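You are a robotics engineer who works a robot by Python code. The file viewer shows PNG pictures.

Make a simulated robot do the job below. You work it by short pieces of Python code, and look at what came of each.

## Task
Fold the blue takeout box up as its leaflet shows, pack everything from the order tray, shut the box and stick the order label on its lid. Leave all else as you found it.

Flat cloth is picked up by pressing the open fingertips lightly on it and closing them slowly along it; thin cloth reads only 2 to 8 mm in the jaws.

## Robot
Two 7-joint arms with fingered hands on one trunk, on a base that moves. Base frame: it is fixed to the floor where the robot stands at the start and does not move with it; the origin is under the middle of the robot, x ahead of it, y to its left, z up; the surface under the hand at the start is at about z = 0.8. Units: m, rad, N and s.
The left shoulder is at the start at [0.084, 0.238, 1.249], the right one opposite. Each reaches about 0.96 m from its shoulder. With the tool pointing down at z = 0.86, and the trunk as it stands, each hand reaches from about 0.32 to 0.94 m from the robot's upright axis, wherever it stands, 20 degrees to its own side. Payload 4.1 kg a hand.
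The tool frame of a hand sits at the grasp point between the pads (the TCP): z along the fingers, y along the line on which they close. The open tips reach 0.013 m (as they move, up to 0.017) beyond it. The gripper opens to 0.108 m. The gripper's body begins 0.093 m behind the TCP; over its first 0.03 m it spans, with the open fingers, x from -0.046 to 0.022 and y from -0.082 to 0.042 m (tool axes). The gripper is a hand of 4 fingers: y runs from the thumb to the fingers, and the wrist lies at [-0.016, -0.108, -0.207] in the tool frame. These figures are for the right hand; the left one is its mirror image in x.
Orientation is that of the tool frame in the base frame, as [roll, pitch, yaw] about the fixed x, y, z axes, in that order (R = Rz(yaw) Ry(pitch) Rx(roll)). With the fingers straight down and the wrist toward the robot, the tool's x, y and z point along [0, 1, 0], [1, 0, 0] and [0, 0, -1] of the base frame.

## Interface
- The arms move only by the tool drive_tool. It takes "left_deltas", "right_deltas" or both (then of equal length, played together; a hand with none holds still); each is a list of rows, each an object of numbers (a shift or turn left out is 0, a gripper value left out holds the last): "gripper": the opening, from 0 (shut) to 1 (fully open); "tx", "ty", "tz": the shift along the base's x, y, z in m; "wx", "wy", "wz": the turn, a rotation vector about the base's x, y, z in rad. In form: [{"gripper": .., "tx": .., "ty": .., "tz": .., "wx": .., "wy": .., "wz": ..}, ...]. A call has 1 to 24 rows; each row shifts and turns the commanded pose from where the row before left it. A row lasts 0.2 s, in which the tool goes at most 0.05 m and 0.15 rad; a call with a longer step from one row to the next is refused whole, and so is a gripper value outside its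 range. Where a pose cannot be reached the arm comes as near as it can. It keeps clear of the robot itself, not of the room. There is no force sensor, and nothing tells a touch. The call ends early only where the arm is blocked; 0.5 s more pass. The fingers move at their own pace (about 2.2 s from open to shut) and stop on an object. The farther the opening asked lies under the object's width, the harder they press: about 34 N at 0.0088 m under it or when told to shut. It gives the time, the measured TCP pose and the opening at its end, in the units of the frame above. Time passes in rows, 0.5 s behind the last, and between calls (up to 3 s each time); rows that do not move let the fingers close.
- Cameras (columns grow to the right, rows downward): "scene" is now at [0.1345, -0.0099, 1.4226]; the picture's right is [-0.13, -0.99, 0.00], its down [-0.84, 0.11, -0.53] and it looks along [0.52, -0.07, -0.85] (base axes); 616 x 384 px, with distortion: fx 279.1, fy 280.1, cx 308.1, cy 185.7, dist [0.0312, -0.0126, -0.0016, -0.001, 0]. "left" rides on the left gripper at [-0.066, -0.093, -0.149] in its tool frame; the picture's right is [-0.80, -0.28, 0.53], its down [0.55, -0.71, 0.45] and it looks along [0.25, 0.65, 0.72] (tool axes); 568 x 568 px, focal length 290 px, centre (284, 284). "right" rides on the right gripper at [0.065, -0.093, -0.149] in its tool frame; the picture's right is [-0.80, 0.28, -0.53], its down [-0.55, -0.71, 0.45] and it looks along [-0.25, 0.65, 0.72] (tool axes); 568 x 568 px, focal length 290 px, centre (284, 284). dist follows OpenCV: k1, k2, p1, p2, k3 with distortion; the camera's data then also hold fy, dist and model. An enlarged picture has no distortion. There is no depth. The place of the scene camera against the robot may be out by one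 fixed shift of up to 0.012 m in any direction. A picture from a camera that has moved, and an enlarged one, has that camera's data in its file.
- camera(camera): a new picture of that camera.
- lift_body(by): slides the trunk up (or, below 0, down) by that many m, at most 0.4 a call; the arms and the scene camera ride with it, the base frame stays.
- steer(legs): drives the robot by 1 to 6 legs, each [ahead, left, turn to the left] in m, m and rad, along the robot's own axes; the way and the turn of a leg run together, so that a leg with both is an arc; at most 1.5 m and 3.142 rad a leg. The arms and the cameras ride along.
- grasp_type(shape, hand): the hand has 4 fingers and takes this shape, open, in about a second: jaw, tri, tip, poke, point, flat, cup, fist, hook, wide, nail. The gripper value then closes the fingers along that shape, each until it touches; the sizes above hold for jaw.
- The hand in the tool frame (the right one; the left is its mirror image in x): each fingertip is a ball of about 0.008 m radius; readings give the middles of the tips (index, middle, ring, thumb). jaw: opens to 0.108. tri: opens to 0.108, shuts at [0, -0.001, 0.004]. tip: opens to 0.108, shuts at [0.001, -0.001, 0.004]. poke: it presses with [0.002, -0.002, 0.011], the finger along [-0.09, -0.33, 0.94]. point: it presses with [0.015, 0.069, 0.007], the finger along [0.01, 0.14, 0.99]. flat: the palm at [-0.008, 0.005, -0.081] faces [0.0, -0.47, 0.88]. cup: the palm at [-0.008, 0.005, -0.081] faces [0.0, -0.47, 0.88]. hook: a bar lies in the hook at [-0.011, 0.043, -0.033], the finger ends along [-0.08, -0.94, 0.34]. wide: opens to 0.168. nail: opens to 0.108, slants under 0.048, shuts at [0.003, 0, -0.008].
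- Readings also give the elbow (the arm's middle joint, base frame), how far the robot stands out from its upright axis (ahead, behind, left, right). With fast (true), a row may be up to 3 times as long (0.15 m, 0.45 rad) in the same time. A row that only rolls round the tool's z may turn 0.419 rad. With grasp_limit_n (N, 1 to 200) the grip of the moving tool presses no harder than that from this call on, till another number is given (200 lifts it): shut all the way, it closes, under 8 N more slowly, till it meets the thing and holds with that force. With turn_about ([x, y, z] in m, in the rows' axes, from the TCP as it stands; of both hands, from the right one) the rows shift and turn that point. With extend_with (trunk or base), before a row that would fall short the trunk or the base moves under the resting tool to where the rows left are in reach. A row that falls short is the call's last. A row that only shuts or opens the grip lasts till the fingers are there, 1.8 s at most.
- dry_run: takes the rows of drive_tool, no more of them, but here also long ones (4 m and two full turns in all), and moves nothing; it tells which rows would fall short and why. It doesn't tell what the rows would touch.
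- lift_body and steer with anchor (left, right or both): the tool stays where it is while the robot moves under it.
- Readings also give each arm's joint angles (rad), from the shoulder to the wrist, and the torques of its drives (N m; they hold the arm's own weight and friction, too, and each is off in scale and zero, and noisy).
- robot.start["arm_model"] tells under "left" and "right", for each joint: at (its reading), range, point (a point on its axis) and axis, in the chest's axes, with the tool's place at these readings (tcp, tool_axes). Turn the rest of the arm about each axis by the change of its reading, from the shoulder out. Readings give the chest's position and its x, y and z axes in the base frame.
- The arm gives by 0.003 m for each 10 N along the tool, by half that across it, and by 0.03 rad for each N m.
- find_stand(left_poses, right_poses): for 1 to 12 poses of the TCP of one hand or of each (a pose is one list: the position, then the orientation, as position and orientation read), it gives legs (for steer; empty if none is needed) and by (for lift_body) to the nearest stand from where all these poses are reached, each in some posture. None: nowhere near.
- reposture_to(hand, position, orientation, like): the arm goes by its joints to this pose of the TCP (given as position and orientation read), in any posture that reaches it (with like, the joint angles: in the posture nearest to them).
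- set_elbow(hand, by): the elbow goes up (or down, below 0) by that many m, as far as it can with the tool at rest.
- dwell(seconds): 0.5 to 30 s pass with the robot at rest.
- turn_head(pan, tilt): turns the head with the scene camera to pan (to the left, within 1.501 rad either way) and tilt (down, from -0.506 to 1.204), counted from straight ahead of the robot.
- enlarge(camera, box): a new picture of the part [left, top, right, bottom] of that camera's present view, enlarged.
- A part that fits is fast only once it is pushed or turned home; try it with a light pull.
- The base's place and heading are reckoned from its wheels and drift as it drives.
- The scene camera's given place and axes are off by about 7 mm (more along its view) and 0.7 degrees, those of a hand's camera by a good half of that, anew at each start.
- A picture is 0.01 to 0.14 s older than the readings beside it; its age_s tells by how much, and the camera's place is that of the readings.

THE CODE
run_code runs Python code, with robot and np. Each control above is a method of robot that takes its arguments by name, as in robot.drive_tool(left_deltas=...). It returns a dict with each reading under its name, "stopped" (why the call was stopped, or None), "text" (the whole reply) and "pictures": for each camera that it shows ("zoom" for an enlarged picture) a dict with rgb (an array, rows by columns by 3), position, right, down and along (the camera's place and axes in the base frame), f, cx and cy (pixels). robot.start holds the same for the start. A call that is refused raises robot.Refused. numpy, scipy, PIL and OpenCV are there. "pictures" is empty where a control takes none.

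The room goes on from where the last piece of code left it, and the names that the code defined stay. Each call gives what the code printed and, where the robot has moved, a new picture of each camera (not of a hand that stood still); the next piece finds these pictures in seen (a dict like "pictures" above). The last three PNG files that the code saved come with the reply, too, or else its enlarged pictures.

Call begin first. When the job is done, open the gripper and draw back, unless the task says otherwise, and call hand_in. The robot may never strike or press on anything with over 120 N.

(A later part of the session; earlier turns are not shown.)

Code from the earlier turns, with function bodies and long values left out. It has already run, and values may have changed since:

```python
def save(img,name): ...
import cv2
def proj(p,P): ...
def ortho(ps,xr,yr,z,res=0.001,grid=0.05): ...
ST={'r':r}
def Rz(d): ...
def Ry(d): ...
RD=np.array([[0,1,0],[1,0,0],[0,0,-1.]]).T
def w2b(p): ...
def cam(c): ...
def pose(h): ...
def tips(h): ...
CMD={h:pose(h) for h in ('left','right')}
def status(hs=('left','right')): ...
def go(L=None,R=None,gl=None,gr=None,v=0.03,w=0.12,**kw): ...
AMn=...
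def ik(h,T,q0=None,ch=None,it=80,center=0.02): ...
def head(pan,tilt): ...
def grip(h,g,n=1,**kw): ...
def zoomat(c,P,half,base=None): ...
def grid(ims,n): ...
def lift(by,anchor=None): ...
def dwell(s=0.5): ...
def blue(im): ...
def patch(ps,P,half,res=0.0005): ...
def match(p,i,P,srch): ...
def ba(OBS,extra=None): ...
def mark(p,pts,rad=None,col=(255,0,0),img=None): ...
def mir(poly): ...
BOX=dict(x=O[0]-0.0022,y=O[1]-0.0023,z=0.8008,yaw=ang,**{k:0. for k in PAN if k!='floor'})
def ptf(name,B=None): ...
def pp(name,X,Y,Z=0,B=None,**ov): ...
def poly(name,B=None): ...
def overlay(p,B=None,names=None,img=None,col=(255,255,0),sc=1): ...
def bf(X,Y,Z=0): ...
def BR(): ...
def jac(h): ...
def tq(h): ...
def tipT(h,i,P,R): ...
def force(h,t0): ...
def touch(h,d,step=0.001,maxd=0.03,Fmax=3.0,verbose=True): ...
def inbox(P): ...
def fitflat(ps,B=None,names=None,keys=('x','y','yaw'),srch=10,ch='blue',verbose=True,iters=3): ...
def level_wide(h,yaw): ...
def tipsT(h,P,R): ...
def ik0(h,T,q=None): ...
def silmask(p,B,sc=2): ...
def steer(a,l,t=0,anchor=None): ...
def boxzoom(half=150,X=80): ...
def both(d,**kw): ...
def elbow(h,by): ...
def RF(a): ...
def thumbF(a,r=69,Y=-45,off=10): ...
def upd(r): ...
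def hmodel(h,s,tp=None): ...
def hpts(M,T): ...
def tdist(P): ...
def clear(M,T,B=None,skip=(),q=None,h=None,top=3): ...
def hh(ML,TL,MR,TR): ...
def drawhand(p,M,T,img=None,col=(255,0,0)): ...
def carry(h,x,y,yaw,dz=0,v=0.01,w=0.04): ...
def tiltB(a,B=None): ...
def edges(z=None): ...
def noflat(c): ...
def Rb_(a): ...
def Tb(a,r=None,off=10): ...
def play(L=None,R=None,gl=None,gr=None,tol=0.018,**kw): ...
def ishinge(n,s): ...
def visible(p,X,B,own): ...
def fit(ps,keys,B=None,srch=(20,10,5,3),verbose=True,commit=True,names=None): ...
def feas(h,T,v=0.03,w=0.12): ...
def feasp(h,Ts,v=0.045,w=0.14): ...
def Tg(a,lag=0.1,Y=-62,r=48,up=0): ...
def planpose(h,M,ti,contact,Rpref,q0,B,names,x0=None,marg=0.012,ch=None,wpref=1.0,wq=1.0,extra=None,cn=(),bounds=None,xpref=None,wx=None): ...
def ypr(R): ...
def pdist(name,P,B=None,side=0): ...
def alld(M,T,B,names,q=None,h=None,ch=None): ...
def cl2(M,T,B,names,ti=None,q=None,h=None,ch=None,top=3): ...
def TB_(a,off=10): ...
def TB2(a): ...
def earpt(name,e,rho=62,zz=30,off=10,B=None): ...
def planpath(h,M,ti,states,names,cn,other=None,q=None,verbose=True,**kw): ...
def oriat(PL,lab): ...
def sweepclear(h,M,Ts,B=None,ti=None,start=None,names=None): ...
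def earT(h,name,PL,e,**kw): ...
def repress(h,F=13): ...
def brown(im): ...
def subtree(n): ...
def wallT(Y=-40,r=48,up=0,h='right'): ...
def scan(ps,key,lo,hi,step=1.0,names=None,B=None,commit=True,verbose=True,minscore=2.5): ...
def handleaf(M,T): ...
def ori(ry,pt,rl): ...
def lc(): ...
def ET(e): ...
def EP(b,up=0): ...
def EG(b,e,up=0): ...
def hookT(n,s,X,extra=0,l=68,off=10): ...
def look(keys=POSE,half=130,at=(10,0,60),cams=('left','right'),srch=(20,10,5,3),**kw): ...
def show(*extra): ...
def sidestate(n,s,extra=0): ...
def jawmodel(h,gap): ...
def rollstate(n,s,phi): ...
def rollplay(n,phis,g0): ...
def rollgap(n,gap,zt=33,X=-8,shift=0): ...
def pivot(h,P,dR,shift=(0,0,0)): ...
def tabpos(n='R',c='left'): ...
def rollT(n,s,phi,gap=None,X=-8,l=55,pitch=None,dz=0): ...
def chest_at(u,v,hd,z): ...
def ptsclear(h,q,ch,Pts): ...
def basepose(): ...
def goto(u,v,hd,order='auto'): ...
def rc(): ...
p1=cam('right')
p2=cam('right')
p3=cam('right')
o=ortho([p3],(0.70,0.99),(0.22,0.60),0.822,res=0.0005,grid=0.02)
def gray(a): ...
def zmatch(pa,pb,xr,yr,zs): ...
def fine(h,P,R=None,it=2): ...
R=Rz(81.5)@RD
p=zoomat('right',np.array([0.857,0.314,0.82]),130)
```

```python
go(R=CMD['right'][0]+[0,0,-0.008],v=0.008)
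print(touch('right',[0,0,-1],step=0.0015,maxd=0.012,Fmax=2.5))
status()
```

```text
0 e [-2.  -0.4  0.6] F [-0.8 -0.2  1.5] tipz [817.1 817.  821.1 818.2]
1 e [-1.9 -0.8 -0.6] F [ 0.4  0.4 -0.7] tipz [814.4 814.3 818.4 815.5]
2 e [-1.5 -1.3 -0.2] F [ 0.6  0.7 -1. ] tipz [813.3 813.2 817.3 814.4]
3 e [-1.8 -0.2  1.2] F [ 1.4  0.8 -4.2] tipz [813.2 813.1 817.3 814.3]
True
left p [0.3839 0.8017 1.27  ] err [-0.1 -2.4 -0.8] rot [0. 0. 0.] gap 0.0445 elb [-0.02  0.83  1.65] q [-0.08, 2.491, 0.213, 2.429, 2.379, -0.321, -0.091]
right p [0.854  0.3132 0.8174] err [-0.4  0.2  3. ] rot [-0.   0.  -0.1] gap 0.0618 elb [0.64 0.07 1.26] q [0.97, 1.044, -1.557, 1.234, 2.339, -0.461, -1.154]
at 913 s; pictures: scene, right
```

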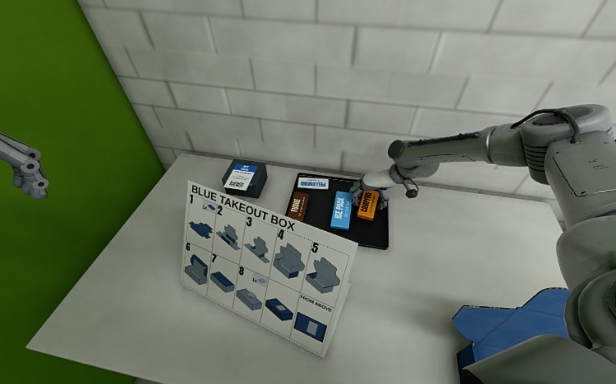

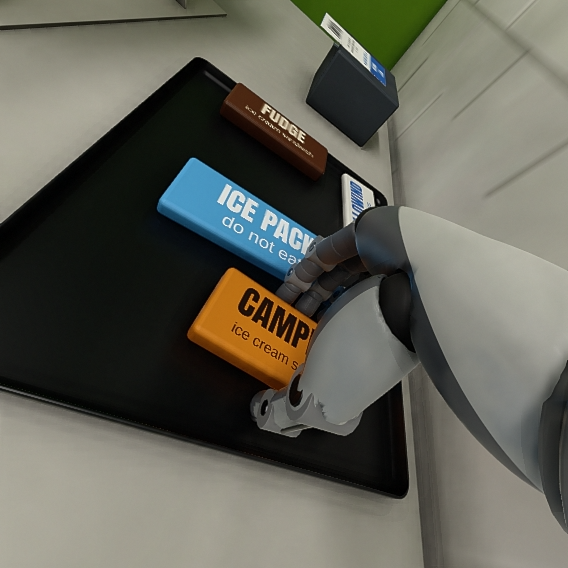

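```python
go(R=CMD['right'][0]+[0,0,0.003],v=0.008)
r=grip('right',0.0,2,grasp_limit_n=10); status(); print(np.round(tips('right'),4))
G0=pose('right')
go(R=CMD['right'][0]+[0,0,0.03],v=0.008); dwell(); status()
p=zoomat('right',pose('right')[0],130); save(p['rgb'],'z.png')
p=zoomat('scene',pose('right')[0],45); save(p['rgb'],'zs.png')
```

```text
left p [0.3841 0.8016 1.27  ] err [ 0.  -2.5 -0.8] rot [ 0.   0.1 -0. ] gap 0.0445 elb [-0.02  0.83  1.65] q [-0.08, 2.491, 0.213, 2.429, 2.379, -0.321, -0.091]
right p [0.8541 0.3121 0.8182] err [-0.3 -0.9  0.8] rot [-0.   0.1 -0.1] gap 0.0477 elb [0.64 0.07 1.26] q [0.974, 1.047, -1.559, 1.239, 2.337, -0.461, -1.148]
[[0.8502 0.3443 0.8141]
 [0.868  0.3414 0.8136]
 [0.8864 0.3391 0.8171]
 [0.8524 0.2798 0.8163]]
left p [0.3841 0.8016 1.27  ] err [ 0.  -2.5 -0.8] rot [ 0.   0.1 -0. ] gap 0.0445 elb [-0.01  0.83  1.65] q [-0.075, 2.487, 0.215, 2.428, 2.381, -0.33, -0.091]
right p [0.8549 0.312  0.8508] err [ 0.5 -1.   3.4] rot [-0.   0.1 -0.1] gap 0.0459 elb [0.64 0.06 1.29] q [1.052, 1.108, -1.627, 1.332, 2.342, -0.442, -1.094]
at 917 s; pictures: scene, right, z.png, zs.png
```

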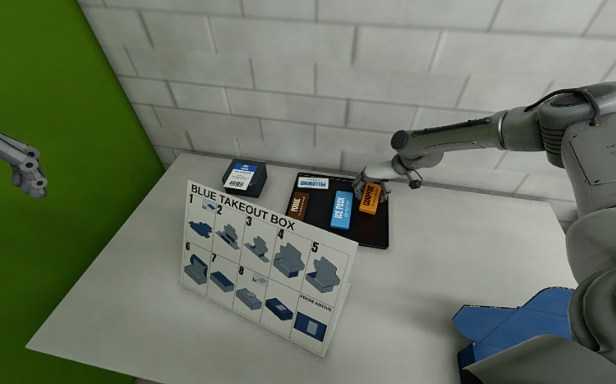

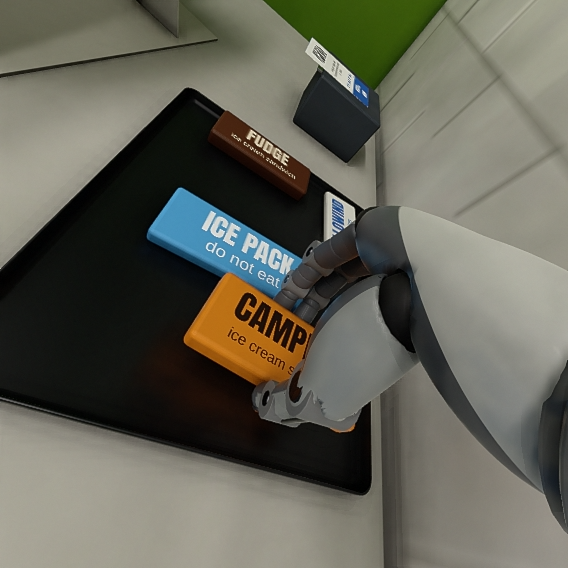

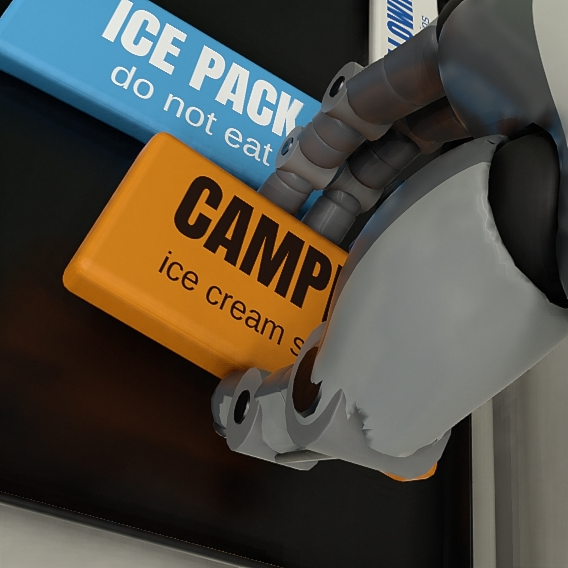

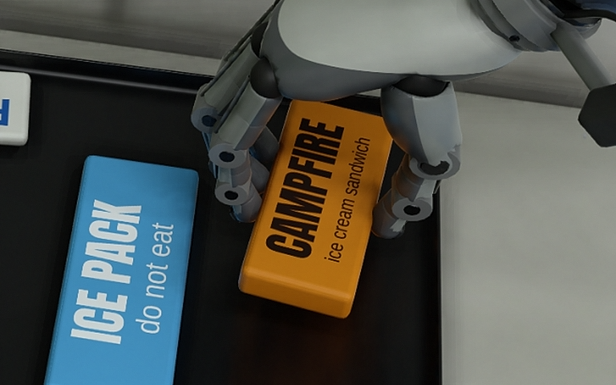

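```python
def cuboid(c,R,dim):
    s=np.array([[x,y,z] for x in(-1,1) for y in(-1,1) for z in(-1,1)])*np.array(dim)/2
    return c+s@R.T
EDG=[(0,1),(2,3),(4,5),(6,7),(0,2),(1,3),(4,6),(5,7),(0,4),(1,5),(2,6),(3,7)]
def drawbox(p,c,R,dim,col=(0,255,0),img=None):
    im=(p['rgb'] if img is None else img).copy(); C=cuboid(c,R,dim)
    for a,b in EDG:
        uv=proj(p,np.linspace(C[a],C[b],12))
        cv2.polylines(im,[np.round(uv*16).astype(np.int32)],False,col,1,cv2.LINE_AA,4)
    return im
dwell(1.5); status(); print(np.round(ST['r']['right_fingertips'],4))
T=pose('right'); c0=np.array([0.857,0.3125,0.812]); R0=Rz(-8.5)
cl=G0[1].T@(c0-G0[0]); Rl=G0[1].T@R0
pr=zoomat('right',T[0],150); psn=zoomat('scene',T[0],45)
save(drawbox(pr,T[0]+T[1]@cl,T[1]@Rl,(0.118,0.049,0.019)),'z.png'); save(drawbox(psn,T[0]+T[1]@cl,T[1]@Rl,(0.118,0.049,0.019)),'zs.png')
```

```text
left p [0.3841 0.8016 1.27  ] err [ 0.  -2.5 -0.8] rot [ 0.   0.1 -0. ] gap 0.0445 elb [-0.01  0.83  1.65] q [-0.075, 2.487, 0.215, 2.428, 2.381, -0.33, -0.091]
right p [0.8549 0.312  0.8508] err [ 0.5 -1.   3.4] rot [-0.   0.1 -0.1] gap 0.0467 elb [0.64 0.06 1.29] q [1.052, 1.108, -1.627, 1.332, 2.342, -0.442, -1.094]
[[ 0.0081  0.0307  0.0042]
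 [-0.0108  0.0297  0.0039]
 [-0.0281  0.0306 -0.0002]
 [-0.0029 -0.0329  0.0026]]
at 919 s; pictures: scene, z.png, zs.png
```

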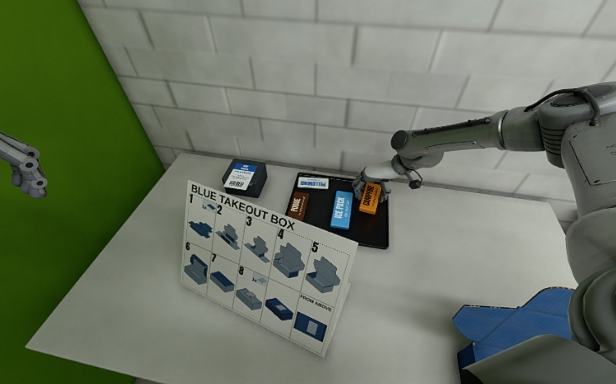

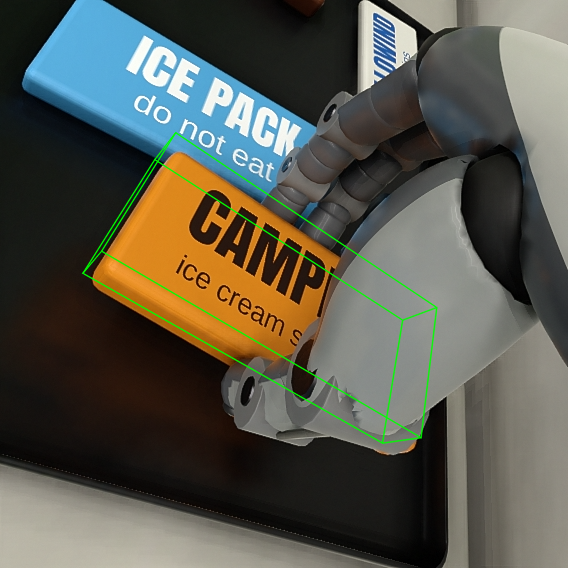

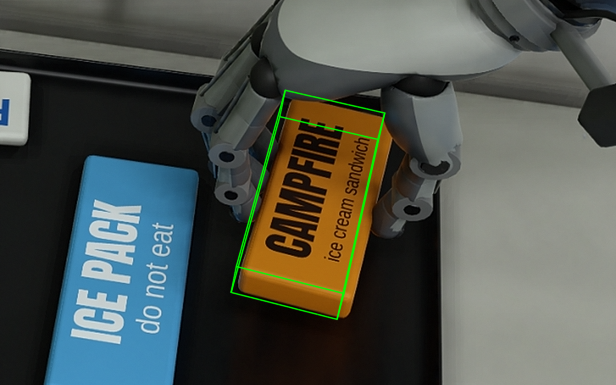

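```python
def chat(u,v,hd,z=1.345): return (np.array([u,v,z]),Rz(hd))
MJ=jawmodel('right',48)
def tryplace(u,v,hd,Y,pitch=0,z=1.345,q0=None):
    ch=chat(u,v,hd,z); q=np.array([0.9,1.2,-1.3,1.9,1.8,-0.6,-1.0]) if q0 is None else q0
    res=[]
    for Z in (400,300,200,100,20):
        T=(bf(0,Y,Z),ori(90,0,0) if pitch==0 else Ry(pitch)@ori(90,0,0))
        q,ep,er,P=ik('right',T,q,ch,it=60,center=0.01)
        c=cl2(MJ,T,BOX,['lid','tuck','dL','dR','F','SL','SR','B'],None,q,'right',ch,top=1)[0]
        m=AMn['right']['rng']; mar=np.minimum(q-m[:,0],m[:,1]-q).min()
        res.append((ep,c,mar,q))
    return max(r[0] for r in res),min(r[1] for r in res),min(r[2] for r in res),res[0][3],res[-1][3]
print(AMn['right']['rng'])
for u,v,hd in ((-0.15,0.0,0),(-0.1,0.15,0),(-0.1,0.3,0),(-0.05,0.3,0),(-0.15,0.2,0),(-0.1,0.36,-15),(0.0,0.36,-25),(0.103,0.362,-40),(-0.15,0.2,15),(-0.15,0.1,27)):
    for Y in (45,-45):
        e,c,mar,qa,qb=tryplace(u,v,hd,Y); print(u,v,hd,Y,round(e,3),c,round(mar,2),np.round(qa,2),np.round(qb,2))
```

```text
[[-1.1519  2.9671]
 [-0.4014  2.5656]
 [-2.5656  2.5656]
 [ 0.0349  2.5133]
 [-2.8623  2.8623]
 [-2.0071  2.0071]
 [-3.002   3.002 ]]
-0.15 0.0 0 45 0.0 (20, 'ring1', 'SL') 0.43 [ 1.46  0.85 -1.18  2.08  1.69 -0.97 -0.03] [ 0.82  0.52 -1.32  1.65  1.16 -0.75 -0.37]
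-0.15 0.0 0 -45 0.0 (27, 'th1', 'SR') 0.36 [ 1.39  1.07 -1.13  2.16  1.82 -0.98 -0.2 ] [ 0.75  0.7  -1.26  1.74  1.27 -0.75 -0.53]
-0.1 0.15 0 45 0.0 (20, 'ring1', 'SL') 0.18 [ 1.33  1.28 -1.09  2.33  1.89 -0.94 -0.25] [ 0.66  0.87 -1.26  1.91  1.23 -0.72 -0.54]
-0.1 0.15 0 -45 0.0 (27, 'th1', 'SR') 0.22 [ 1.23  1.48 -1.02  2.28  2.09 -1.   -0.55] [ 0.58  1.02 -1.16  1.89  1.45 -0.73 -0.81]
-0.1 0.3 0 45 0.0 (20, 'ring1', 'SL') 0.29 [ 1.15  1.58 -0.97  2.21  2.21 -1.06 -0.75] [ 0.5   1.08 -1.03  1.83  1.6  -0.8  -1.02]
-0.1 0.3 0 -45 0.0 (27, 'th1', 'SR') 0.44 [ 1.05  1.71 -0.93  2.06  2.35 -1.17 -1.03] [ 0.37  1.12 -0.81  1.7   1.75 -0.96 -1.29]
-0.05 0.3 0 45 0.0 (20, 'ring1', 'SL') 0.14 [ 1.16  1.71 -0.99  2.36  2.25 -0.99 -0.74] [ 0.47  1.17 -1.12  1.98  1.52 -0.68 -0.94]
-0.05 0.3 0 -45 0.0 (27, 'th1', 'SR') 0.3 [ 1.08  1.85 -1.    2.2   2.41 -1.1  -1.07] [ 0.34  1.24 -0.93  1.85  1.77 -0.81 -1.27]
-0.15 0.2 0 45 0.0 (20, 'ring1', 'SL') 0.37 [ 1.28  1.3  -1.04  2.14  2.01 -1.04 -0.49] [ 0.66  0.88 -1.14  1.74  1.47 -0.8  -0.82]
-0.15 0.2 0 -45 0.0 (27, 'th1', 'SR') 0.44 [ 1.18  1.45 -0.96  2.06  2.16 -1.13 -0.74] [ 0.55  0.97 -0.97  1.68  1.62 -0.9  -1.07]
-0.1 0.36 -15 45 0.0 (20, 'ring1', 'SL') 0.56 [ 1.25  1.22 -0.96  1.94  2.16 -1.28 -0.86] [ 0.68  0.81 -1.01  1.55  1.65 -1.07 -1.24]
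-0.1 0.36 -15 -45 0.0 (27, 'th1', 'SR') 0.6 [ 1.2   1.3  -0.93  1.77  2.23 -1.41 -1.07] [ 0.66  0.84 -0.89  1.37  1.74 -1.2  -1.47]
0.0 0.36 -25 45 0.0 (20, 'ring1', 'SL') 0.37 [ 1.29  1.19 -0.98  2.13  2.18 -1.23 -0.81] [ 0.7   0.81 -1.15  1.75  1.59 -1.02 -1.17]
0.0 0.36 -25 -45 0.0 (27, 'th1', 'SR') 0.54 [ 1.23  1.28 -0.95  1.96  2.26 -1.37 -1.04] [ 0.67  0.86 -1.03  1.58  1.71 -1.15 -1.41]
0.103 0.362 -40 45 0.0 (20, 'ring1', 'SL') 0.28 [ 1.35  1.05 -1.    2.22  2.2  -1.25 -0.83] [ 0.76  0.72 -1.29  1.84  1.54 -1.06 -1.19]
0.103 0.362 -40 -45 0.0 (27, 'th1', 'SR') 0.46 [ 1.31  1.13 -0.99  2.04  2.27 -1.4  -1.06] [ 0.77  0.77 -1.19  1.67  1.69 -1.17 -1.43]
-0.15 0.2 15 45 0.0 (20, 'ring1', 'SL') 0.19 [ 1.15  1.74 -1.03  2.31  2.14 -0.9  -0.56] [ 0.48  1.2  -1.15  1.92  1.47 -0.54 -0.72]
-0.15 0.2 15 -45 0.0 (27, 'th1', 'SR') 0.3 [ 1.09  1.91 -1.06  2.19  2.36 -0.97 -0.91] [ 0.33  1.3  -0.96  1.84  1.78 -0.62 -1.1 ]
-0.15 0.1 27 45 0.0 (20, 'ring1', 'SL') 0.03 [ 1.11  1.86 -1.04  2.47  1.98 -0.75 -0.27] [ 0.39  1.26 -1.22  2.03  0.98 -0.38 -0.16]
-0.15 0.1 27 -45 0.0 (27, 'th1', 'SR') 0.09 [ 1.17  2.09 -1.19  2.4   2.28 -0.79 -0.7 ] [ 0.4   1.43 -1.31  2.03  1.37 -0.22 -0.55]
at 919 s; pictures: none, as the robot has not moved
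```

```python
go(R=CMD['right'][0]+[0,0,0.10],v=0.02)
go(R=(np.array([0.74,0.30,1.22]),Rz(95)@RD),v=0.03); rc(); status()
steer(-0.2,0.04)
goto(-0.10,0.30,0); rc(); lc(); status()
head(-0.6,0.85)
```

```text
leaf 0.295 lid 0.249
left p [0.3841 0.8015 1.27  ] err [ 0.  -2.5 -0.8] rot [ 0.   0.1 -0. ] gap 0.0445 elb [-0.01  0.83  1.65] q [-0.084, 2.489, 0.216, 2.428, 2.374, -0.325, -0.087]
right p [0.7396 0.2996 1.2223] err [-0.4 -0.4  2.3] rot [0.  0.2 0.1] gap 0.0466 elb [ 0.54 -0.06  1.49] q [1.758, 1.693, -1.695, 2.046, 2.271, -0.894, -0.7]
base [-0.0922  0.3037] 0.485
base [-0.092  0.305  0.007]
leaf 0.441 lid 0.169
leaf 0.319
left p [0.3624 0.5609 1.2712] err [0. 0. 0.] rot [0. 0. 0.] gap 0.0445 elb [0.02 0.77 1.65] q [-0.084, 2.489, 0.216, 2.428, 2.374, -0.325, -0.087]
right p [ 0.4441 -0.0489  1.2218] err [0. 0. 0.] rot [0. 0. 0.] gap 0.0464 elb [ 0.1  -0.28  1.49] q [1.758, 1.693, -1.695, 2.046, 2.271, -0.894, -0.7]
at 930 s; pictures: scene, right, left
```

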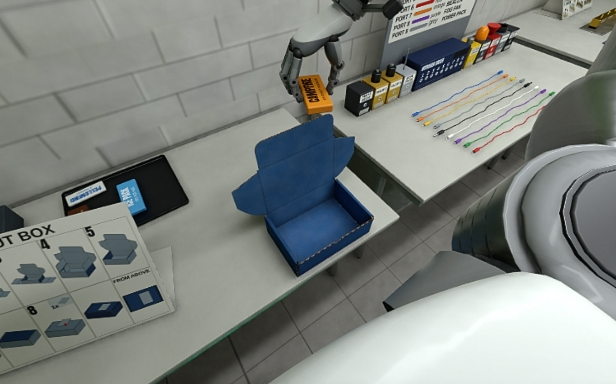

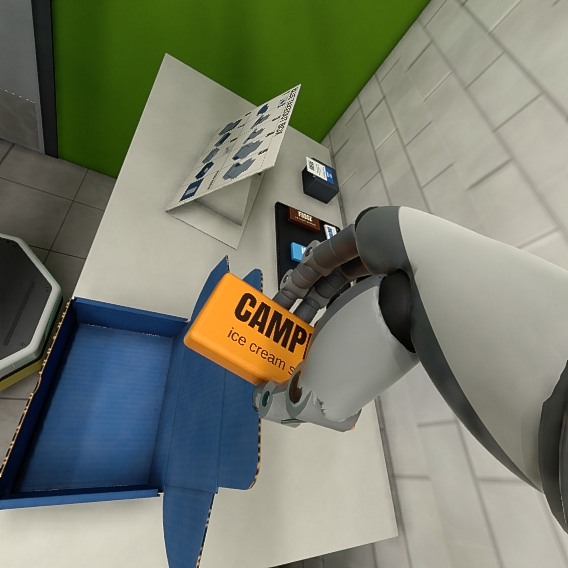

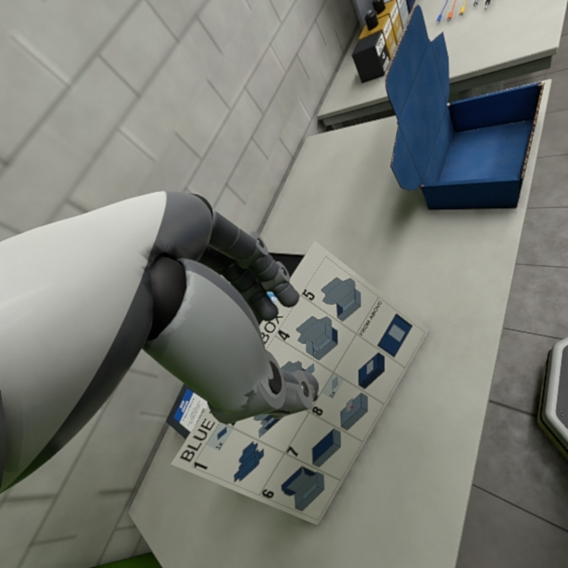

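```python
go(R=(np.array([0.35,-0.03,1.20]),Rz(89)@RD)); rc()
ps=look(half=90,at=(20,0,100))
print({k:round(float(BOX[k]),4) for k in ('x','y','yaw')})
save(overlay(ps[0],BOX),'ov0.png'); save(overlay(ps[2],BOX),'ov2.png')
```

```text
leaf 0.437 lid 0.184
fit n=908 inl=0.74 x=0.3726 y=-0.01983 yaw=-1.58
{'x': 0.3726, 'y': -0.0198, 'yaw': -1.5802}
at 932 s; pictures: scene, right, ov0.png, ov2.png
```

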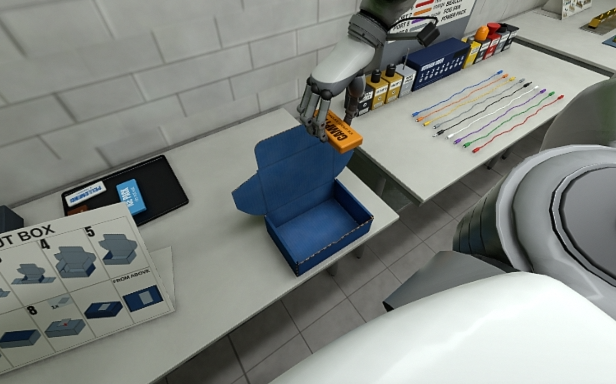

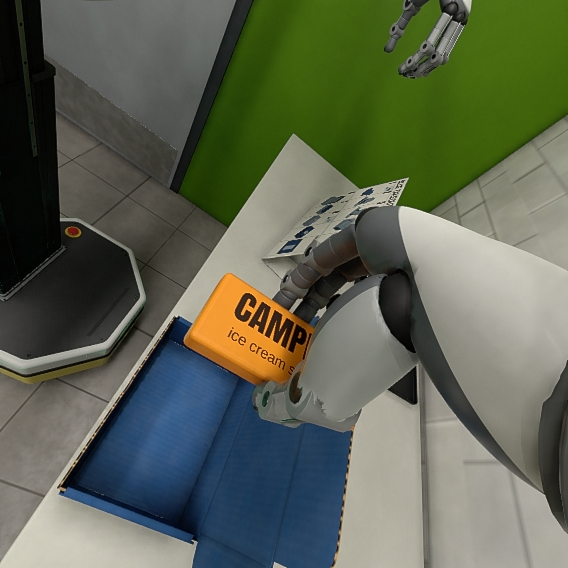

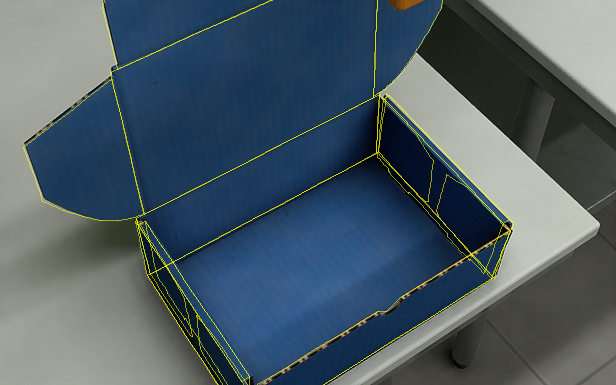

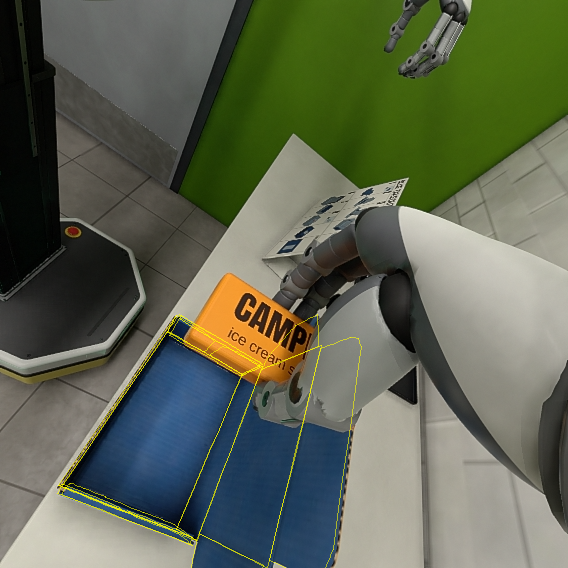

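```python
NM=['lid','tuck','dL','dR','F','SL','SR','B']
def hc(h,M=None,names=NM,ti=None):
    M=M or jawmodel(h,ST['r'][h+'_finger_gap']*1000)
    return cl2(M,pose(h),BOX,names,ti,np.array(ST['r'][h+'_joint angles']),h)
R=ori(90,0,0)
go(R=(bf(-12,-38,330),R)); print(hc('right'))
go(R=(bf(-5,-38,200),R)); print(hc('right'))
go(R=(bf(0,-38,110),R)); print(hc('right'),fine('right',bf(0,-38,110)))
ps=look(half=80,at=(20,0,60)); status()
save(ps[0]['rgb'],'zs.png')
```

```text
[(80, 'ringtip', 'tuck'), (111, 'ringtip', 'lid'), (140, 'thumbtip', 'dR')]
[(60, 'wrist', 'tuck'), (65, 'ring1', 'lid'), (97, 'th2', 'dR')]
[(44, 'wrist', 'tuck'), (47, 'wrist', 'lid'), (48, 'wrist', 'dR')] [-0.4  0.7  0.5]
fit n=807 inl=0.74 x=0.3724 y=-0.01957 yaw=-1.502
left p [0.3625 0.5609 1.2712] err [ 0.1 -0.   0. ] rot [0. 0. 0.] gap 0.0445 elb [0.02 0.77 1.65] q [-0.08, 2.485, 0.216, 2.428, 2.375, -0.33, -0.087]
right p [ 0.3712 -0.0573  0.9113] err [-0.3  0.6  0.5] rot [ 0.1 -0.  -0.1] gap 0.0472 elb [ 0.18 -0.27  1.38] q [1.189, 1.412, -1.819, 1.915, 2.323, -0.541, -1.471]
at 937 s; pictures: scene, right, zs.png
```

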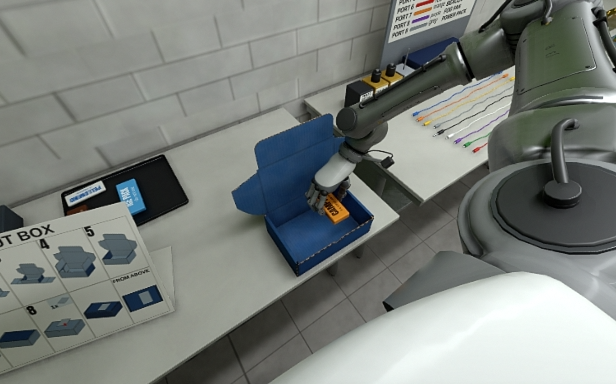

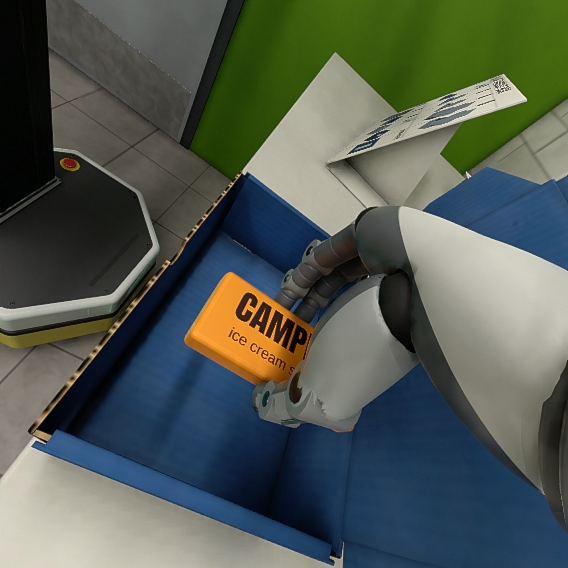

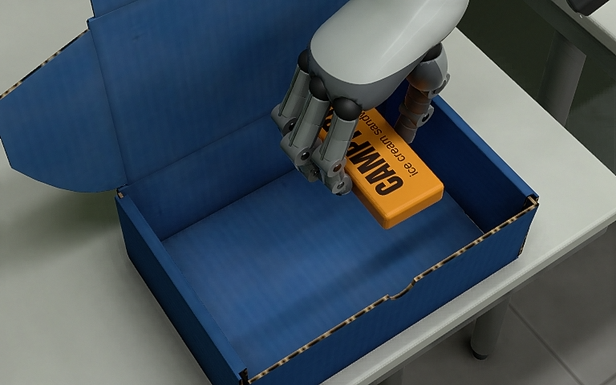

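```python
go(R=bf(6,-38,50),v=0.02); print(hc('right'),fine('right',bf(6,-38,50)))
go(R=CMD['right'][0]+[0,0,-0.026],v=0.01)
print(touch('right',[0,0,-1],step=0.0015,maxd=0.012,Fmax=2.0)); print(inbox(pose('right')[0]))
go(R=CMD['right'][0]+[0,0,0.002])
grip('right',0.58,2); dwell()
go(R=CMD['right'][0]+[0,0,0.04],v=0.012)
go(R=bf(-5,-38,160),v=0.025); dwell()
ps=look(half=80,at=(20,0,60)); save(ps[0]['rgb'],'zs.png')
save(ortho([ps[2]],(0.27,0.48),(-0.16,0.12),0.821,res=0.0005,grid=0.02),'o.png')
```

```text
[(32, 'wrist', 'dR'), (32, 'wrist', 'lid'), (35, 'wrist', 'tuck')] [-0.3  0.1 -0.5]
0 e [-0.4 -0.1 -0. ] F [-0.8 -0.7  0.7] tipz [817.9 817.8 821.7 818.5]
1 e [-0.2 -0.4  1.1] F [ 0.1  0.6 -1.1] tipz [817.5 817.4 820.2 818.1]
2 e [-0.9 -1.4  1.7] F [-0.4 -0.1 -0.2] tipz [816.5 816.1 819.9 817.2]
3 e [-1.   0.2  1.5] F [-1.2 -0.2  1.9] tipz [814.8 814.4 818.2 815.5]
4 e [ 0.7 -0.3  1.3] F [ 0.2  1.3 -3.9] tipz [813.1 812.7 816.5 813.9]
True
[  5.9997 -38.609   16.2   ]
fit n=848 inl=0.74 x=0.3724 y=-0.01978 yaw=-1.514
at 950 s; pictures: scene, right, zs.png, o.png
```

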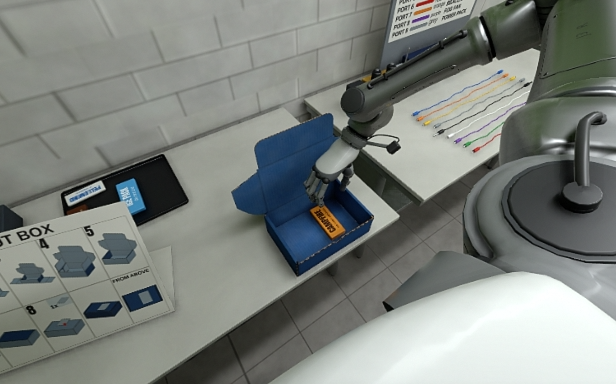

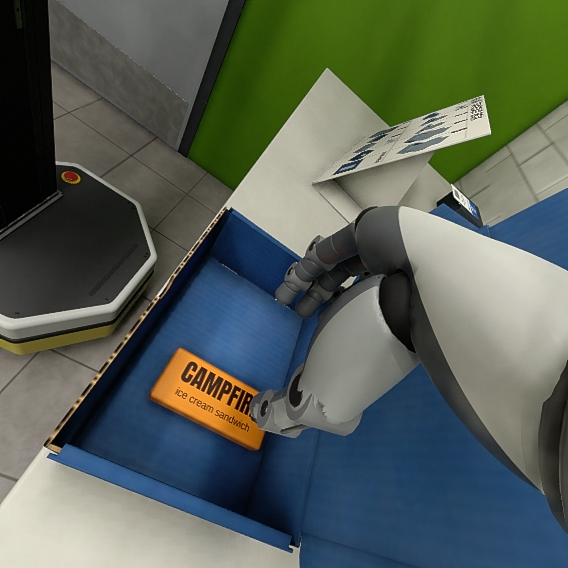

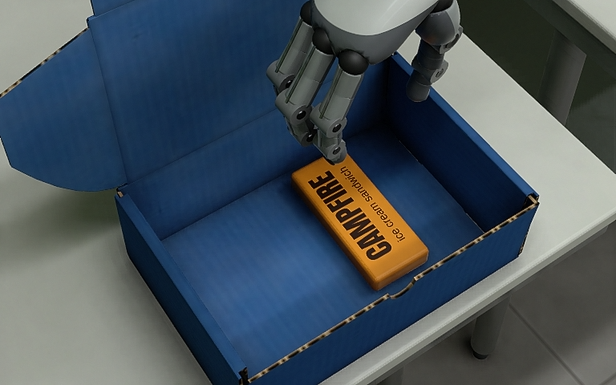

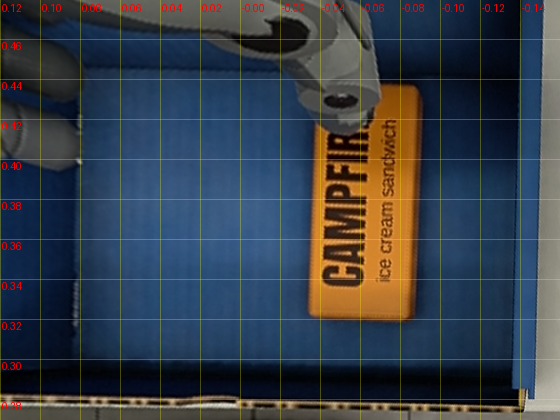

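```python
def totray():
    go(R=(bf(-15,-30,330),ori(90,0,0))); go(R=(np.array([0.36,-0.04,1.22]),ori(90,0,0))); go(R=(np.array([0.444,-0.049,1.222]),Rz(67)@RD)); rc()
    goto(-0.092,0.304,27.8); goto(0.10,0.362,27.8); head(-0.3,0.8); rc(); lc()
totray()
go(R=(np.array([0.80,0.45,1.05]),Rz(90)@RD)); rc()
go(R=(np.array([0.83,0.56,0.93]),Rz(90)@RD)); rc(); dwell()
p4=cam('right'); z4=zoomat('right',np.array([0.80,0.55,0.82]),110); save(z4['rgb'],'z.png')
save(ortho([z4,],(0.70,0.92),(0.47,0.60),0.821,res=0.0003,grid=0.02),'o.png'); print(p4['position'])
```

```text
leaf 0.440 lid 0.169
base [-0.094  0.306  0.471]
base [0.104 0.361 0.473]
leaf 0.297 lid 0.249
leaf 0.331
leaf 0.195 lid 0.223
leaf 0.162 lid 0.193
[0.7624 0.4674 1.078 ]
at 966 s; pictures: scene, right, left, z.png, o.png
```

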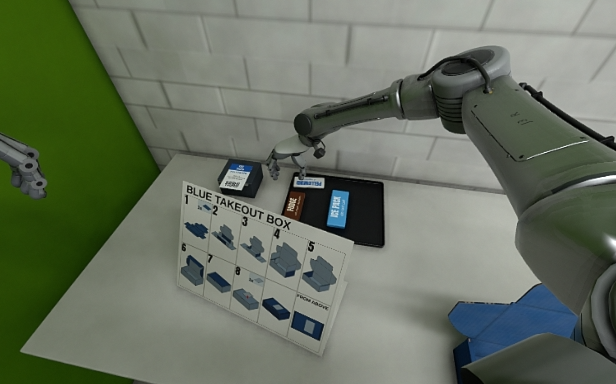

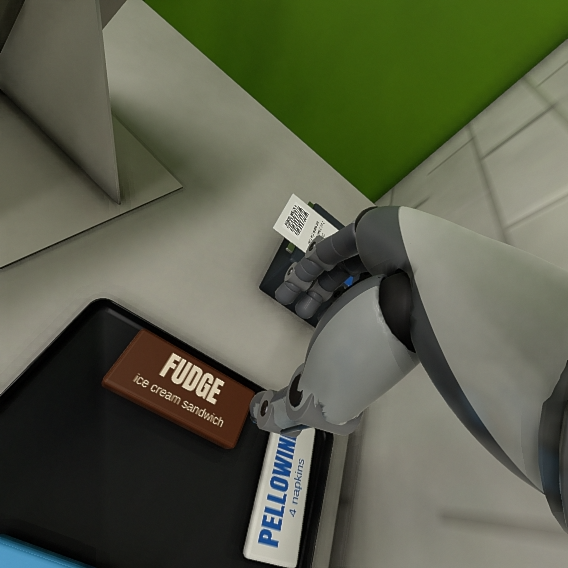

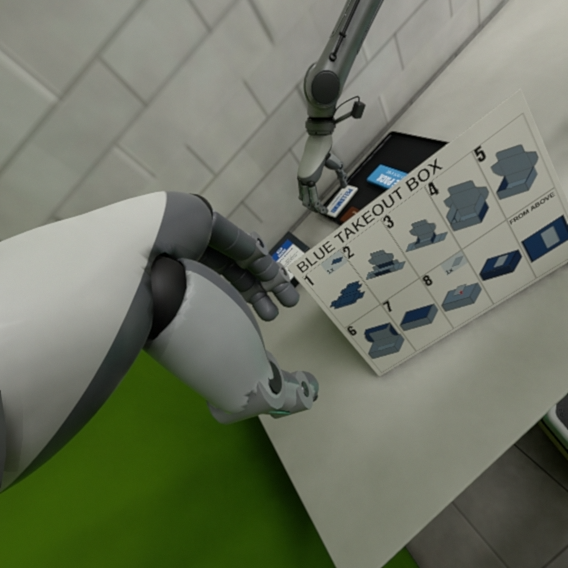

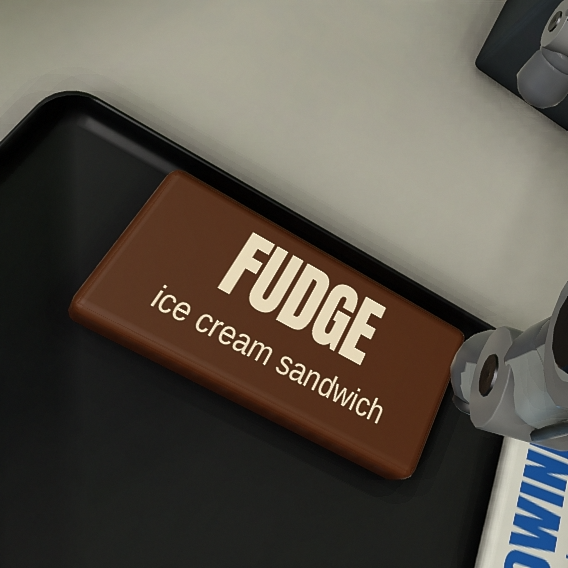

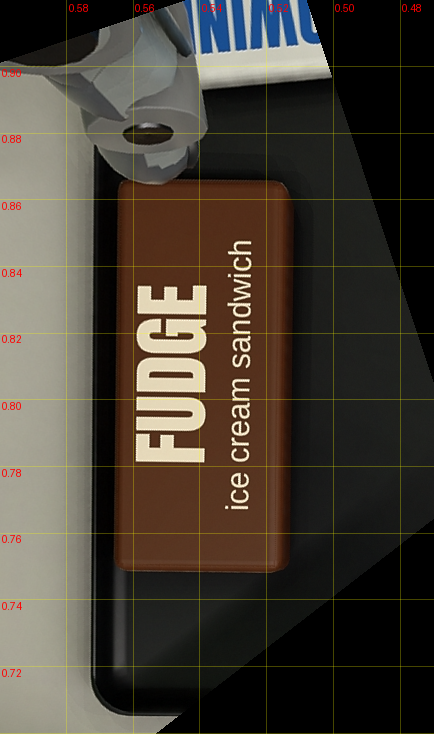

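```python
R=Rz(90)@RD
grip('right',0.85,1); dwell()
ft=np.array(ST['r']['right_fingertips']); print(ft)
v0=0.565+0.0135-ft[0][1]
go(R=(np.array([0.8065,v0,0.86]),R)); print(fine('right',[0.8065,v0,0.86]))
go(R=CMD['right'][0]+[0,0,-0.023],v=0.01); print(np.round(tips('right'),4))
print(touch('right',[0,0,-1],step=0.0012,maxd=0.016,Fmax=2.0)); print(np.round(tips('right'),4))
z4=zoomat('right',np.array([0.80,0.56,0.82]),110); save(z4['rgb'],'z.png')
```

```text
[[ 0.0092  0.0533  0.004 ]
 [-0.0102  0.0522  0.0041]
 [-0.0278  0.0541  0.0003]
 [-0.006  -0.0533  0.003 ]]
[ 0.7 -0.4  1.4]
[[0.7961 0.5794 0.834 ]
 [0.8155 0.5783 0.8339]
 [0.8331 0.5803 0.8378]
 [0.8114 0.4728 0.8352]]
0 e [ 1.2 -0.1  0.2] F [ 0.4  0.2 -0.6] tipz [833.  832.9 836.8 834.2]
1 e [1.6 2.  0.1] F [ 0.4  0.1 -1.4] tipz [831.7 831.6 835.5 832.9]
2 e [ 2.8 -0.2  0.4] F [ 1.2  1.1 -3. ] tipz [830.8 830.7 834.6 832. ]
3 e [1.4 2.2 0.7] F [ 0.1 -0.7 -0.1] tipz [829.9 829.8 833.7 831.1]
4 e [1.2 0.7 0.2] F [-0.2 -1.1  0.4] tipz [828.2 828.1 832.  829.4]
5 e [2.2 1.9 0.4] F [ 0.5 -0.2 -0.9] tipz [827.2 827.1 831.  828.4]
6 e [1.4 0.4 0.1] F [ 0.1  0.2 -1.2] tipz [825.7 825.6 829.5 826.9]
7 e [2.7 0.1 0.4] F [-0.6 -0.2 -0.3] tipz [824.9 824.9 828.7 825.9]
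8 e [ 1.2 -0.2 -0. ] F [ 0.2 -0.7 -1.2] tipz [823.2 823.1 827.  824.4]
9 e [ 1.2 -0.3 -0.1] F [ 1.1  0.4 -1.3] tipz [821.9 821.8 825.7 823.1]
10 e [ 1.6  1.5 -0.1] F [-0.1 -0.5 -0.5] tipz [820.7 820.6 824.5 821.9]
11 e [ 2.1  1.2 -0.3] F [-0.4 -0.9 -0.1] tipz [819.  819.4 823.2 820.4]
12 e [ 2.3  1.4 -0.7] F [-1.1 -2.  -0.1] tipz [817.4 818.  821.6 818.8]
False
[[0.7981 0.5812 0.8174]
 [0.8171 0.5814 0.818 ]
 [0.8354 0.5817 0.8216]
 [0.8137 0.4742 0.8188]]
at 978 s; pictures: scene, right, z.png
```

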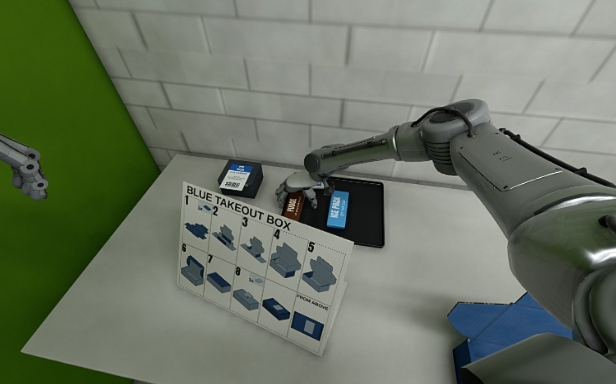

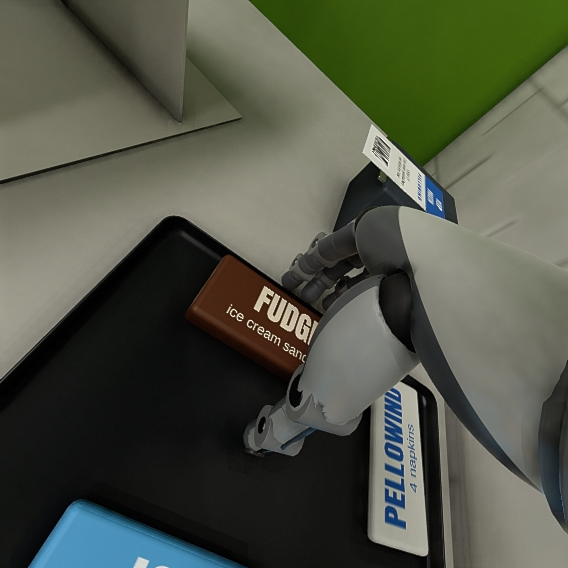

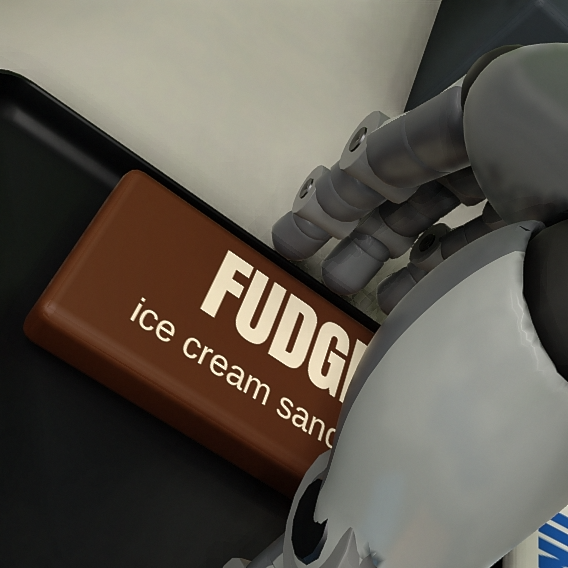

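```python
go(R=CMD['right'][0]+[0,0,0.0075],v=0.005); print(np.round(tips('right'),4))
t0=tq('right')
for i in range(7):
    go(R=CMD['right'][0]+[0,-0.002,0]); print(np.round(tips('right')[:2].ravel(),4),np.round(force('right',t0),1))
dwell(); z5=zoomat('right',np.array([0.80,0.56,0.82]),110); save(z5['rgb'],'z.png')
save(grid([ortho([z,],(0.69,0.88),(0.47,0.60),0.821,res=0.0004,grid=0.02) for z in (z4,z5)],2),'o.png')
```

```text
[[0.7973 0.5807 0.8239]
 [0.8163 0.5808 0.8244]
 [0.8346 0.5811 0.8281]
 [0.8128 0.4737 0.8255]]
[0.7963 0.5784 0.8247 0.8153 0.5785 0.8252] [0.1 0.  0.3]
[0.7975 0.5776 0.8255 0.8165 0.5777 0.826 ] [-0.5 -0.2  1.3]
[0.7971 0.5753 0.8242 0.8161 0.5754 0.8247] [-0.  -0.7 -0.1]
[0.7979 0.5737 0.8249 0.8169 0.5739 0.8255] [ 0.1 -0.2 -0.8]
[0.7965 0.5712 0.8255 0.8155 0.5713 0.8261] [ 0.1 -0.5 -0.8]
[0.7976 0.5687 0.825  0.8166 0.5688 0.8256] [-0.6 -1.   0.7]
[0.7974 0.5672 0.8249 0.8164 0.5673 0.8255] [-0.8 -1.   1.3]
at 983 s; pictures: scene, right, z.png, o.png
```

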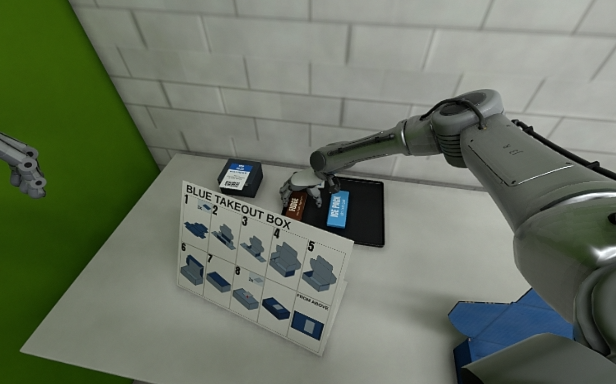

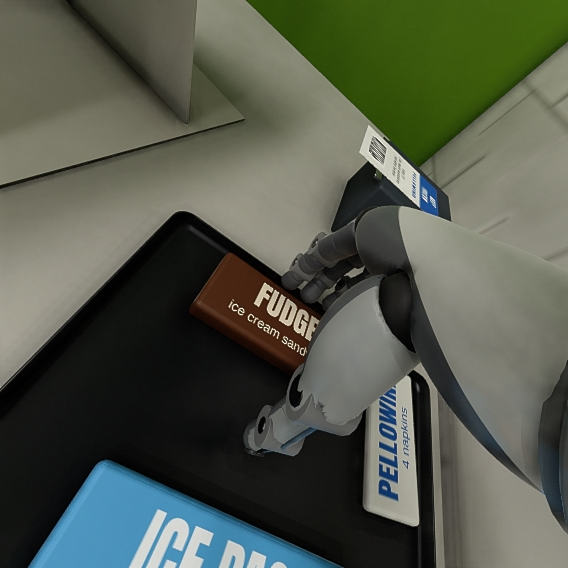

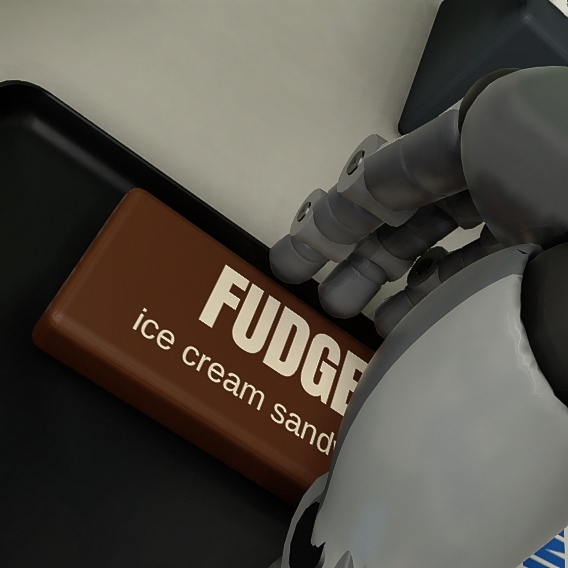

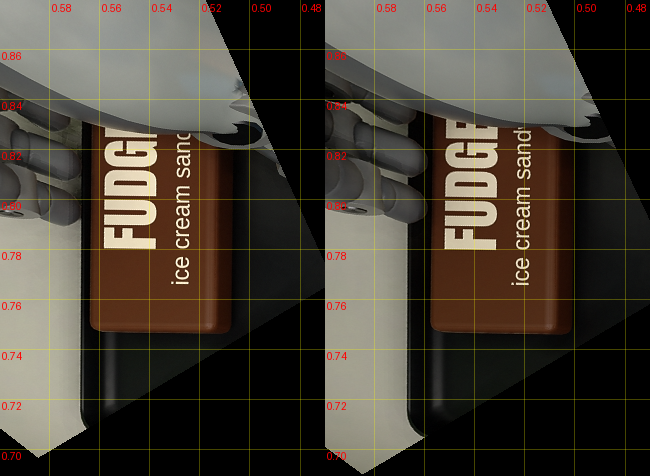

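```python
go(R=CMD['right'][0]+[-0.002,-0.008,-0.002],v=0.003)
go(R=CMD['right'][0]+[0,-0.008,-0.005],v=0.003); print(np.round(tips('right'),4))
tv=tips('right')[0][1]; cv=tv-0.009-0.0245
go(R=np.array([0.8035,cv,CMD['right'][0][2]]),gr=0.58,v=0.003); dwell(); print(np.round(tips('right'),4))
print(touch('right',[0,0,-1],step=0.0012,maxd=0.008,Fmax=2.5))
z5=zoomat('right',pose('right')[0],130); save(z5['rgb'],'z.png'); status()
```

```text
[[0.7948 0.5511 0.8194]
 [0.8138 0.5512 0.82  ]
 [0.8321 0.5516 0.8236]
 [0.8104 0.4441 0.8208]]
[[0.7929 0.5555 0.8174]
 [0.8117 0.5549 0.8171]
 [0.8301 0.5564 0.822 ]
 [0.8057 0.4763 0.8182]]
0 e [0.  0.  1.2] F [-1.2 -1.6  2.9] tipz [817.4 817.1 822.  818.2]
1 e [-0.4  0.2  1.9] F [-2.  -1.8  3.7] tipz [816.9 816.6 821.5 817.7]
2 e [0.3 0.3 1.3] F [-1.5 -0.8  2.5] tipz [815.1 814.8 819.7 815.9]
3 e [ 0.7 -0.3  2.2] F [-1.2 -0.7  3.2] tipz [814.8 814.5 819.4 815.6]
4 e [-0.4  1.4  1.1] F [-1.8 -1.4  2.2] tipz [812.6 812.3 817.2 813.2]
5 e [-0.5  1.3  2.2] F [-1.  -0.7  0.4] tipz [812.5 812.  817.1 813.1]
False
left p [0.3905 0.7953 1.2717] err [-0.5 -1.2  1.3] rot [-0.  -0.1 -0. ] gap 0.0445 elb [-0.01  0.83  1.65] q [-0.073, 2.484, 0.215, 2.429, 2.374, -0.332, -0.084]
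right p [0.8014 0.5178 0.8162] err [-2.1  0.2  1.5] rot [ 0.  -0.2  0. ] gap 0.0644 elb [0.65 0.2  1.25] q [1.143, 0.712, -1.693, 1.241, 1.998, -0.363, -0.716]
at 991 s; pictures: scene, right, z.png
```

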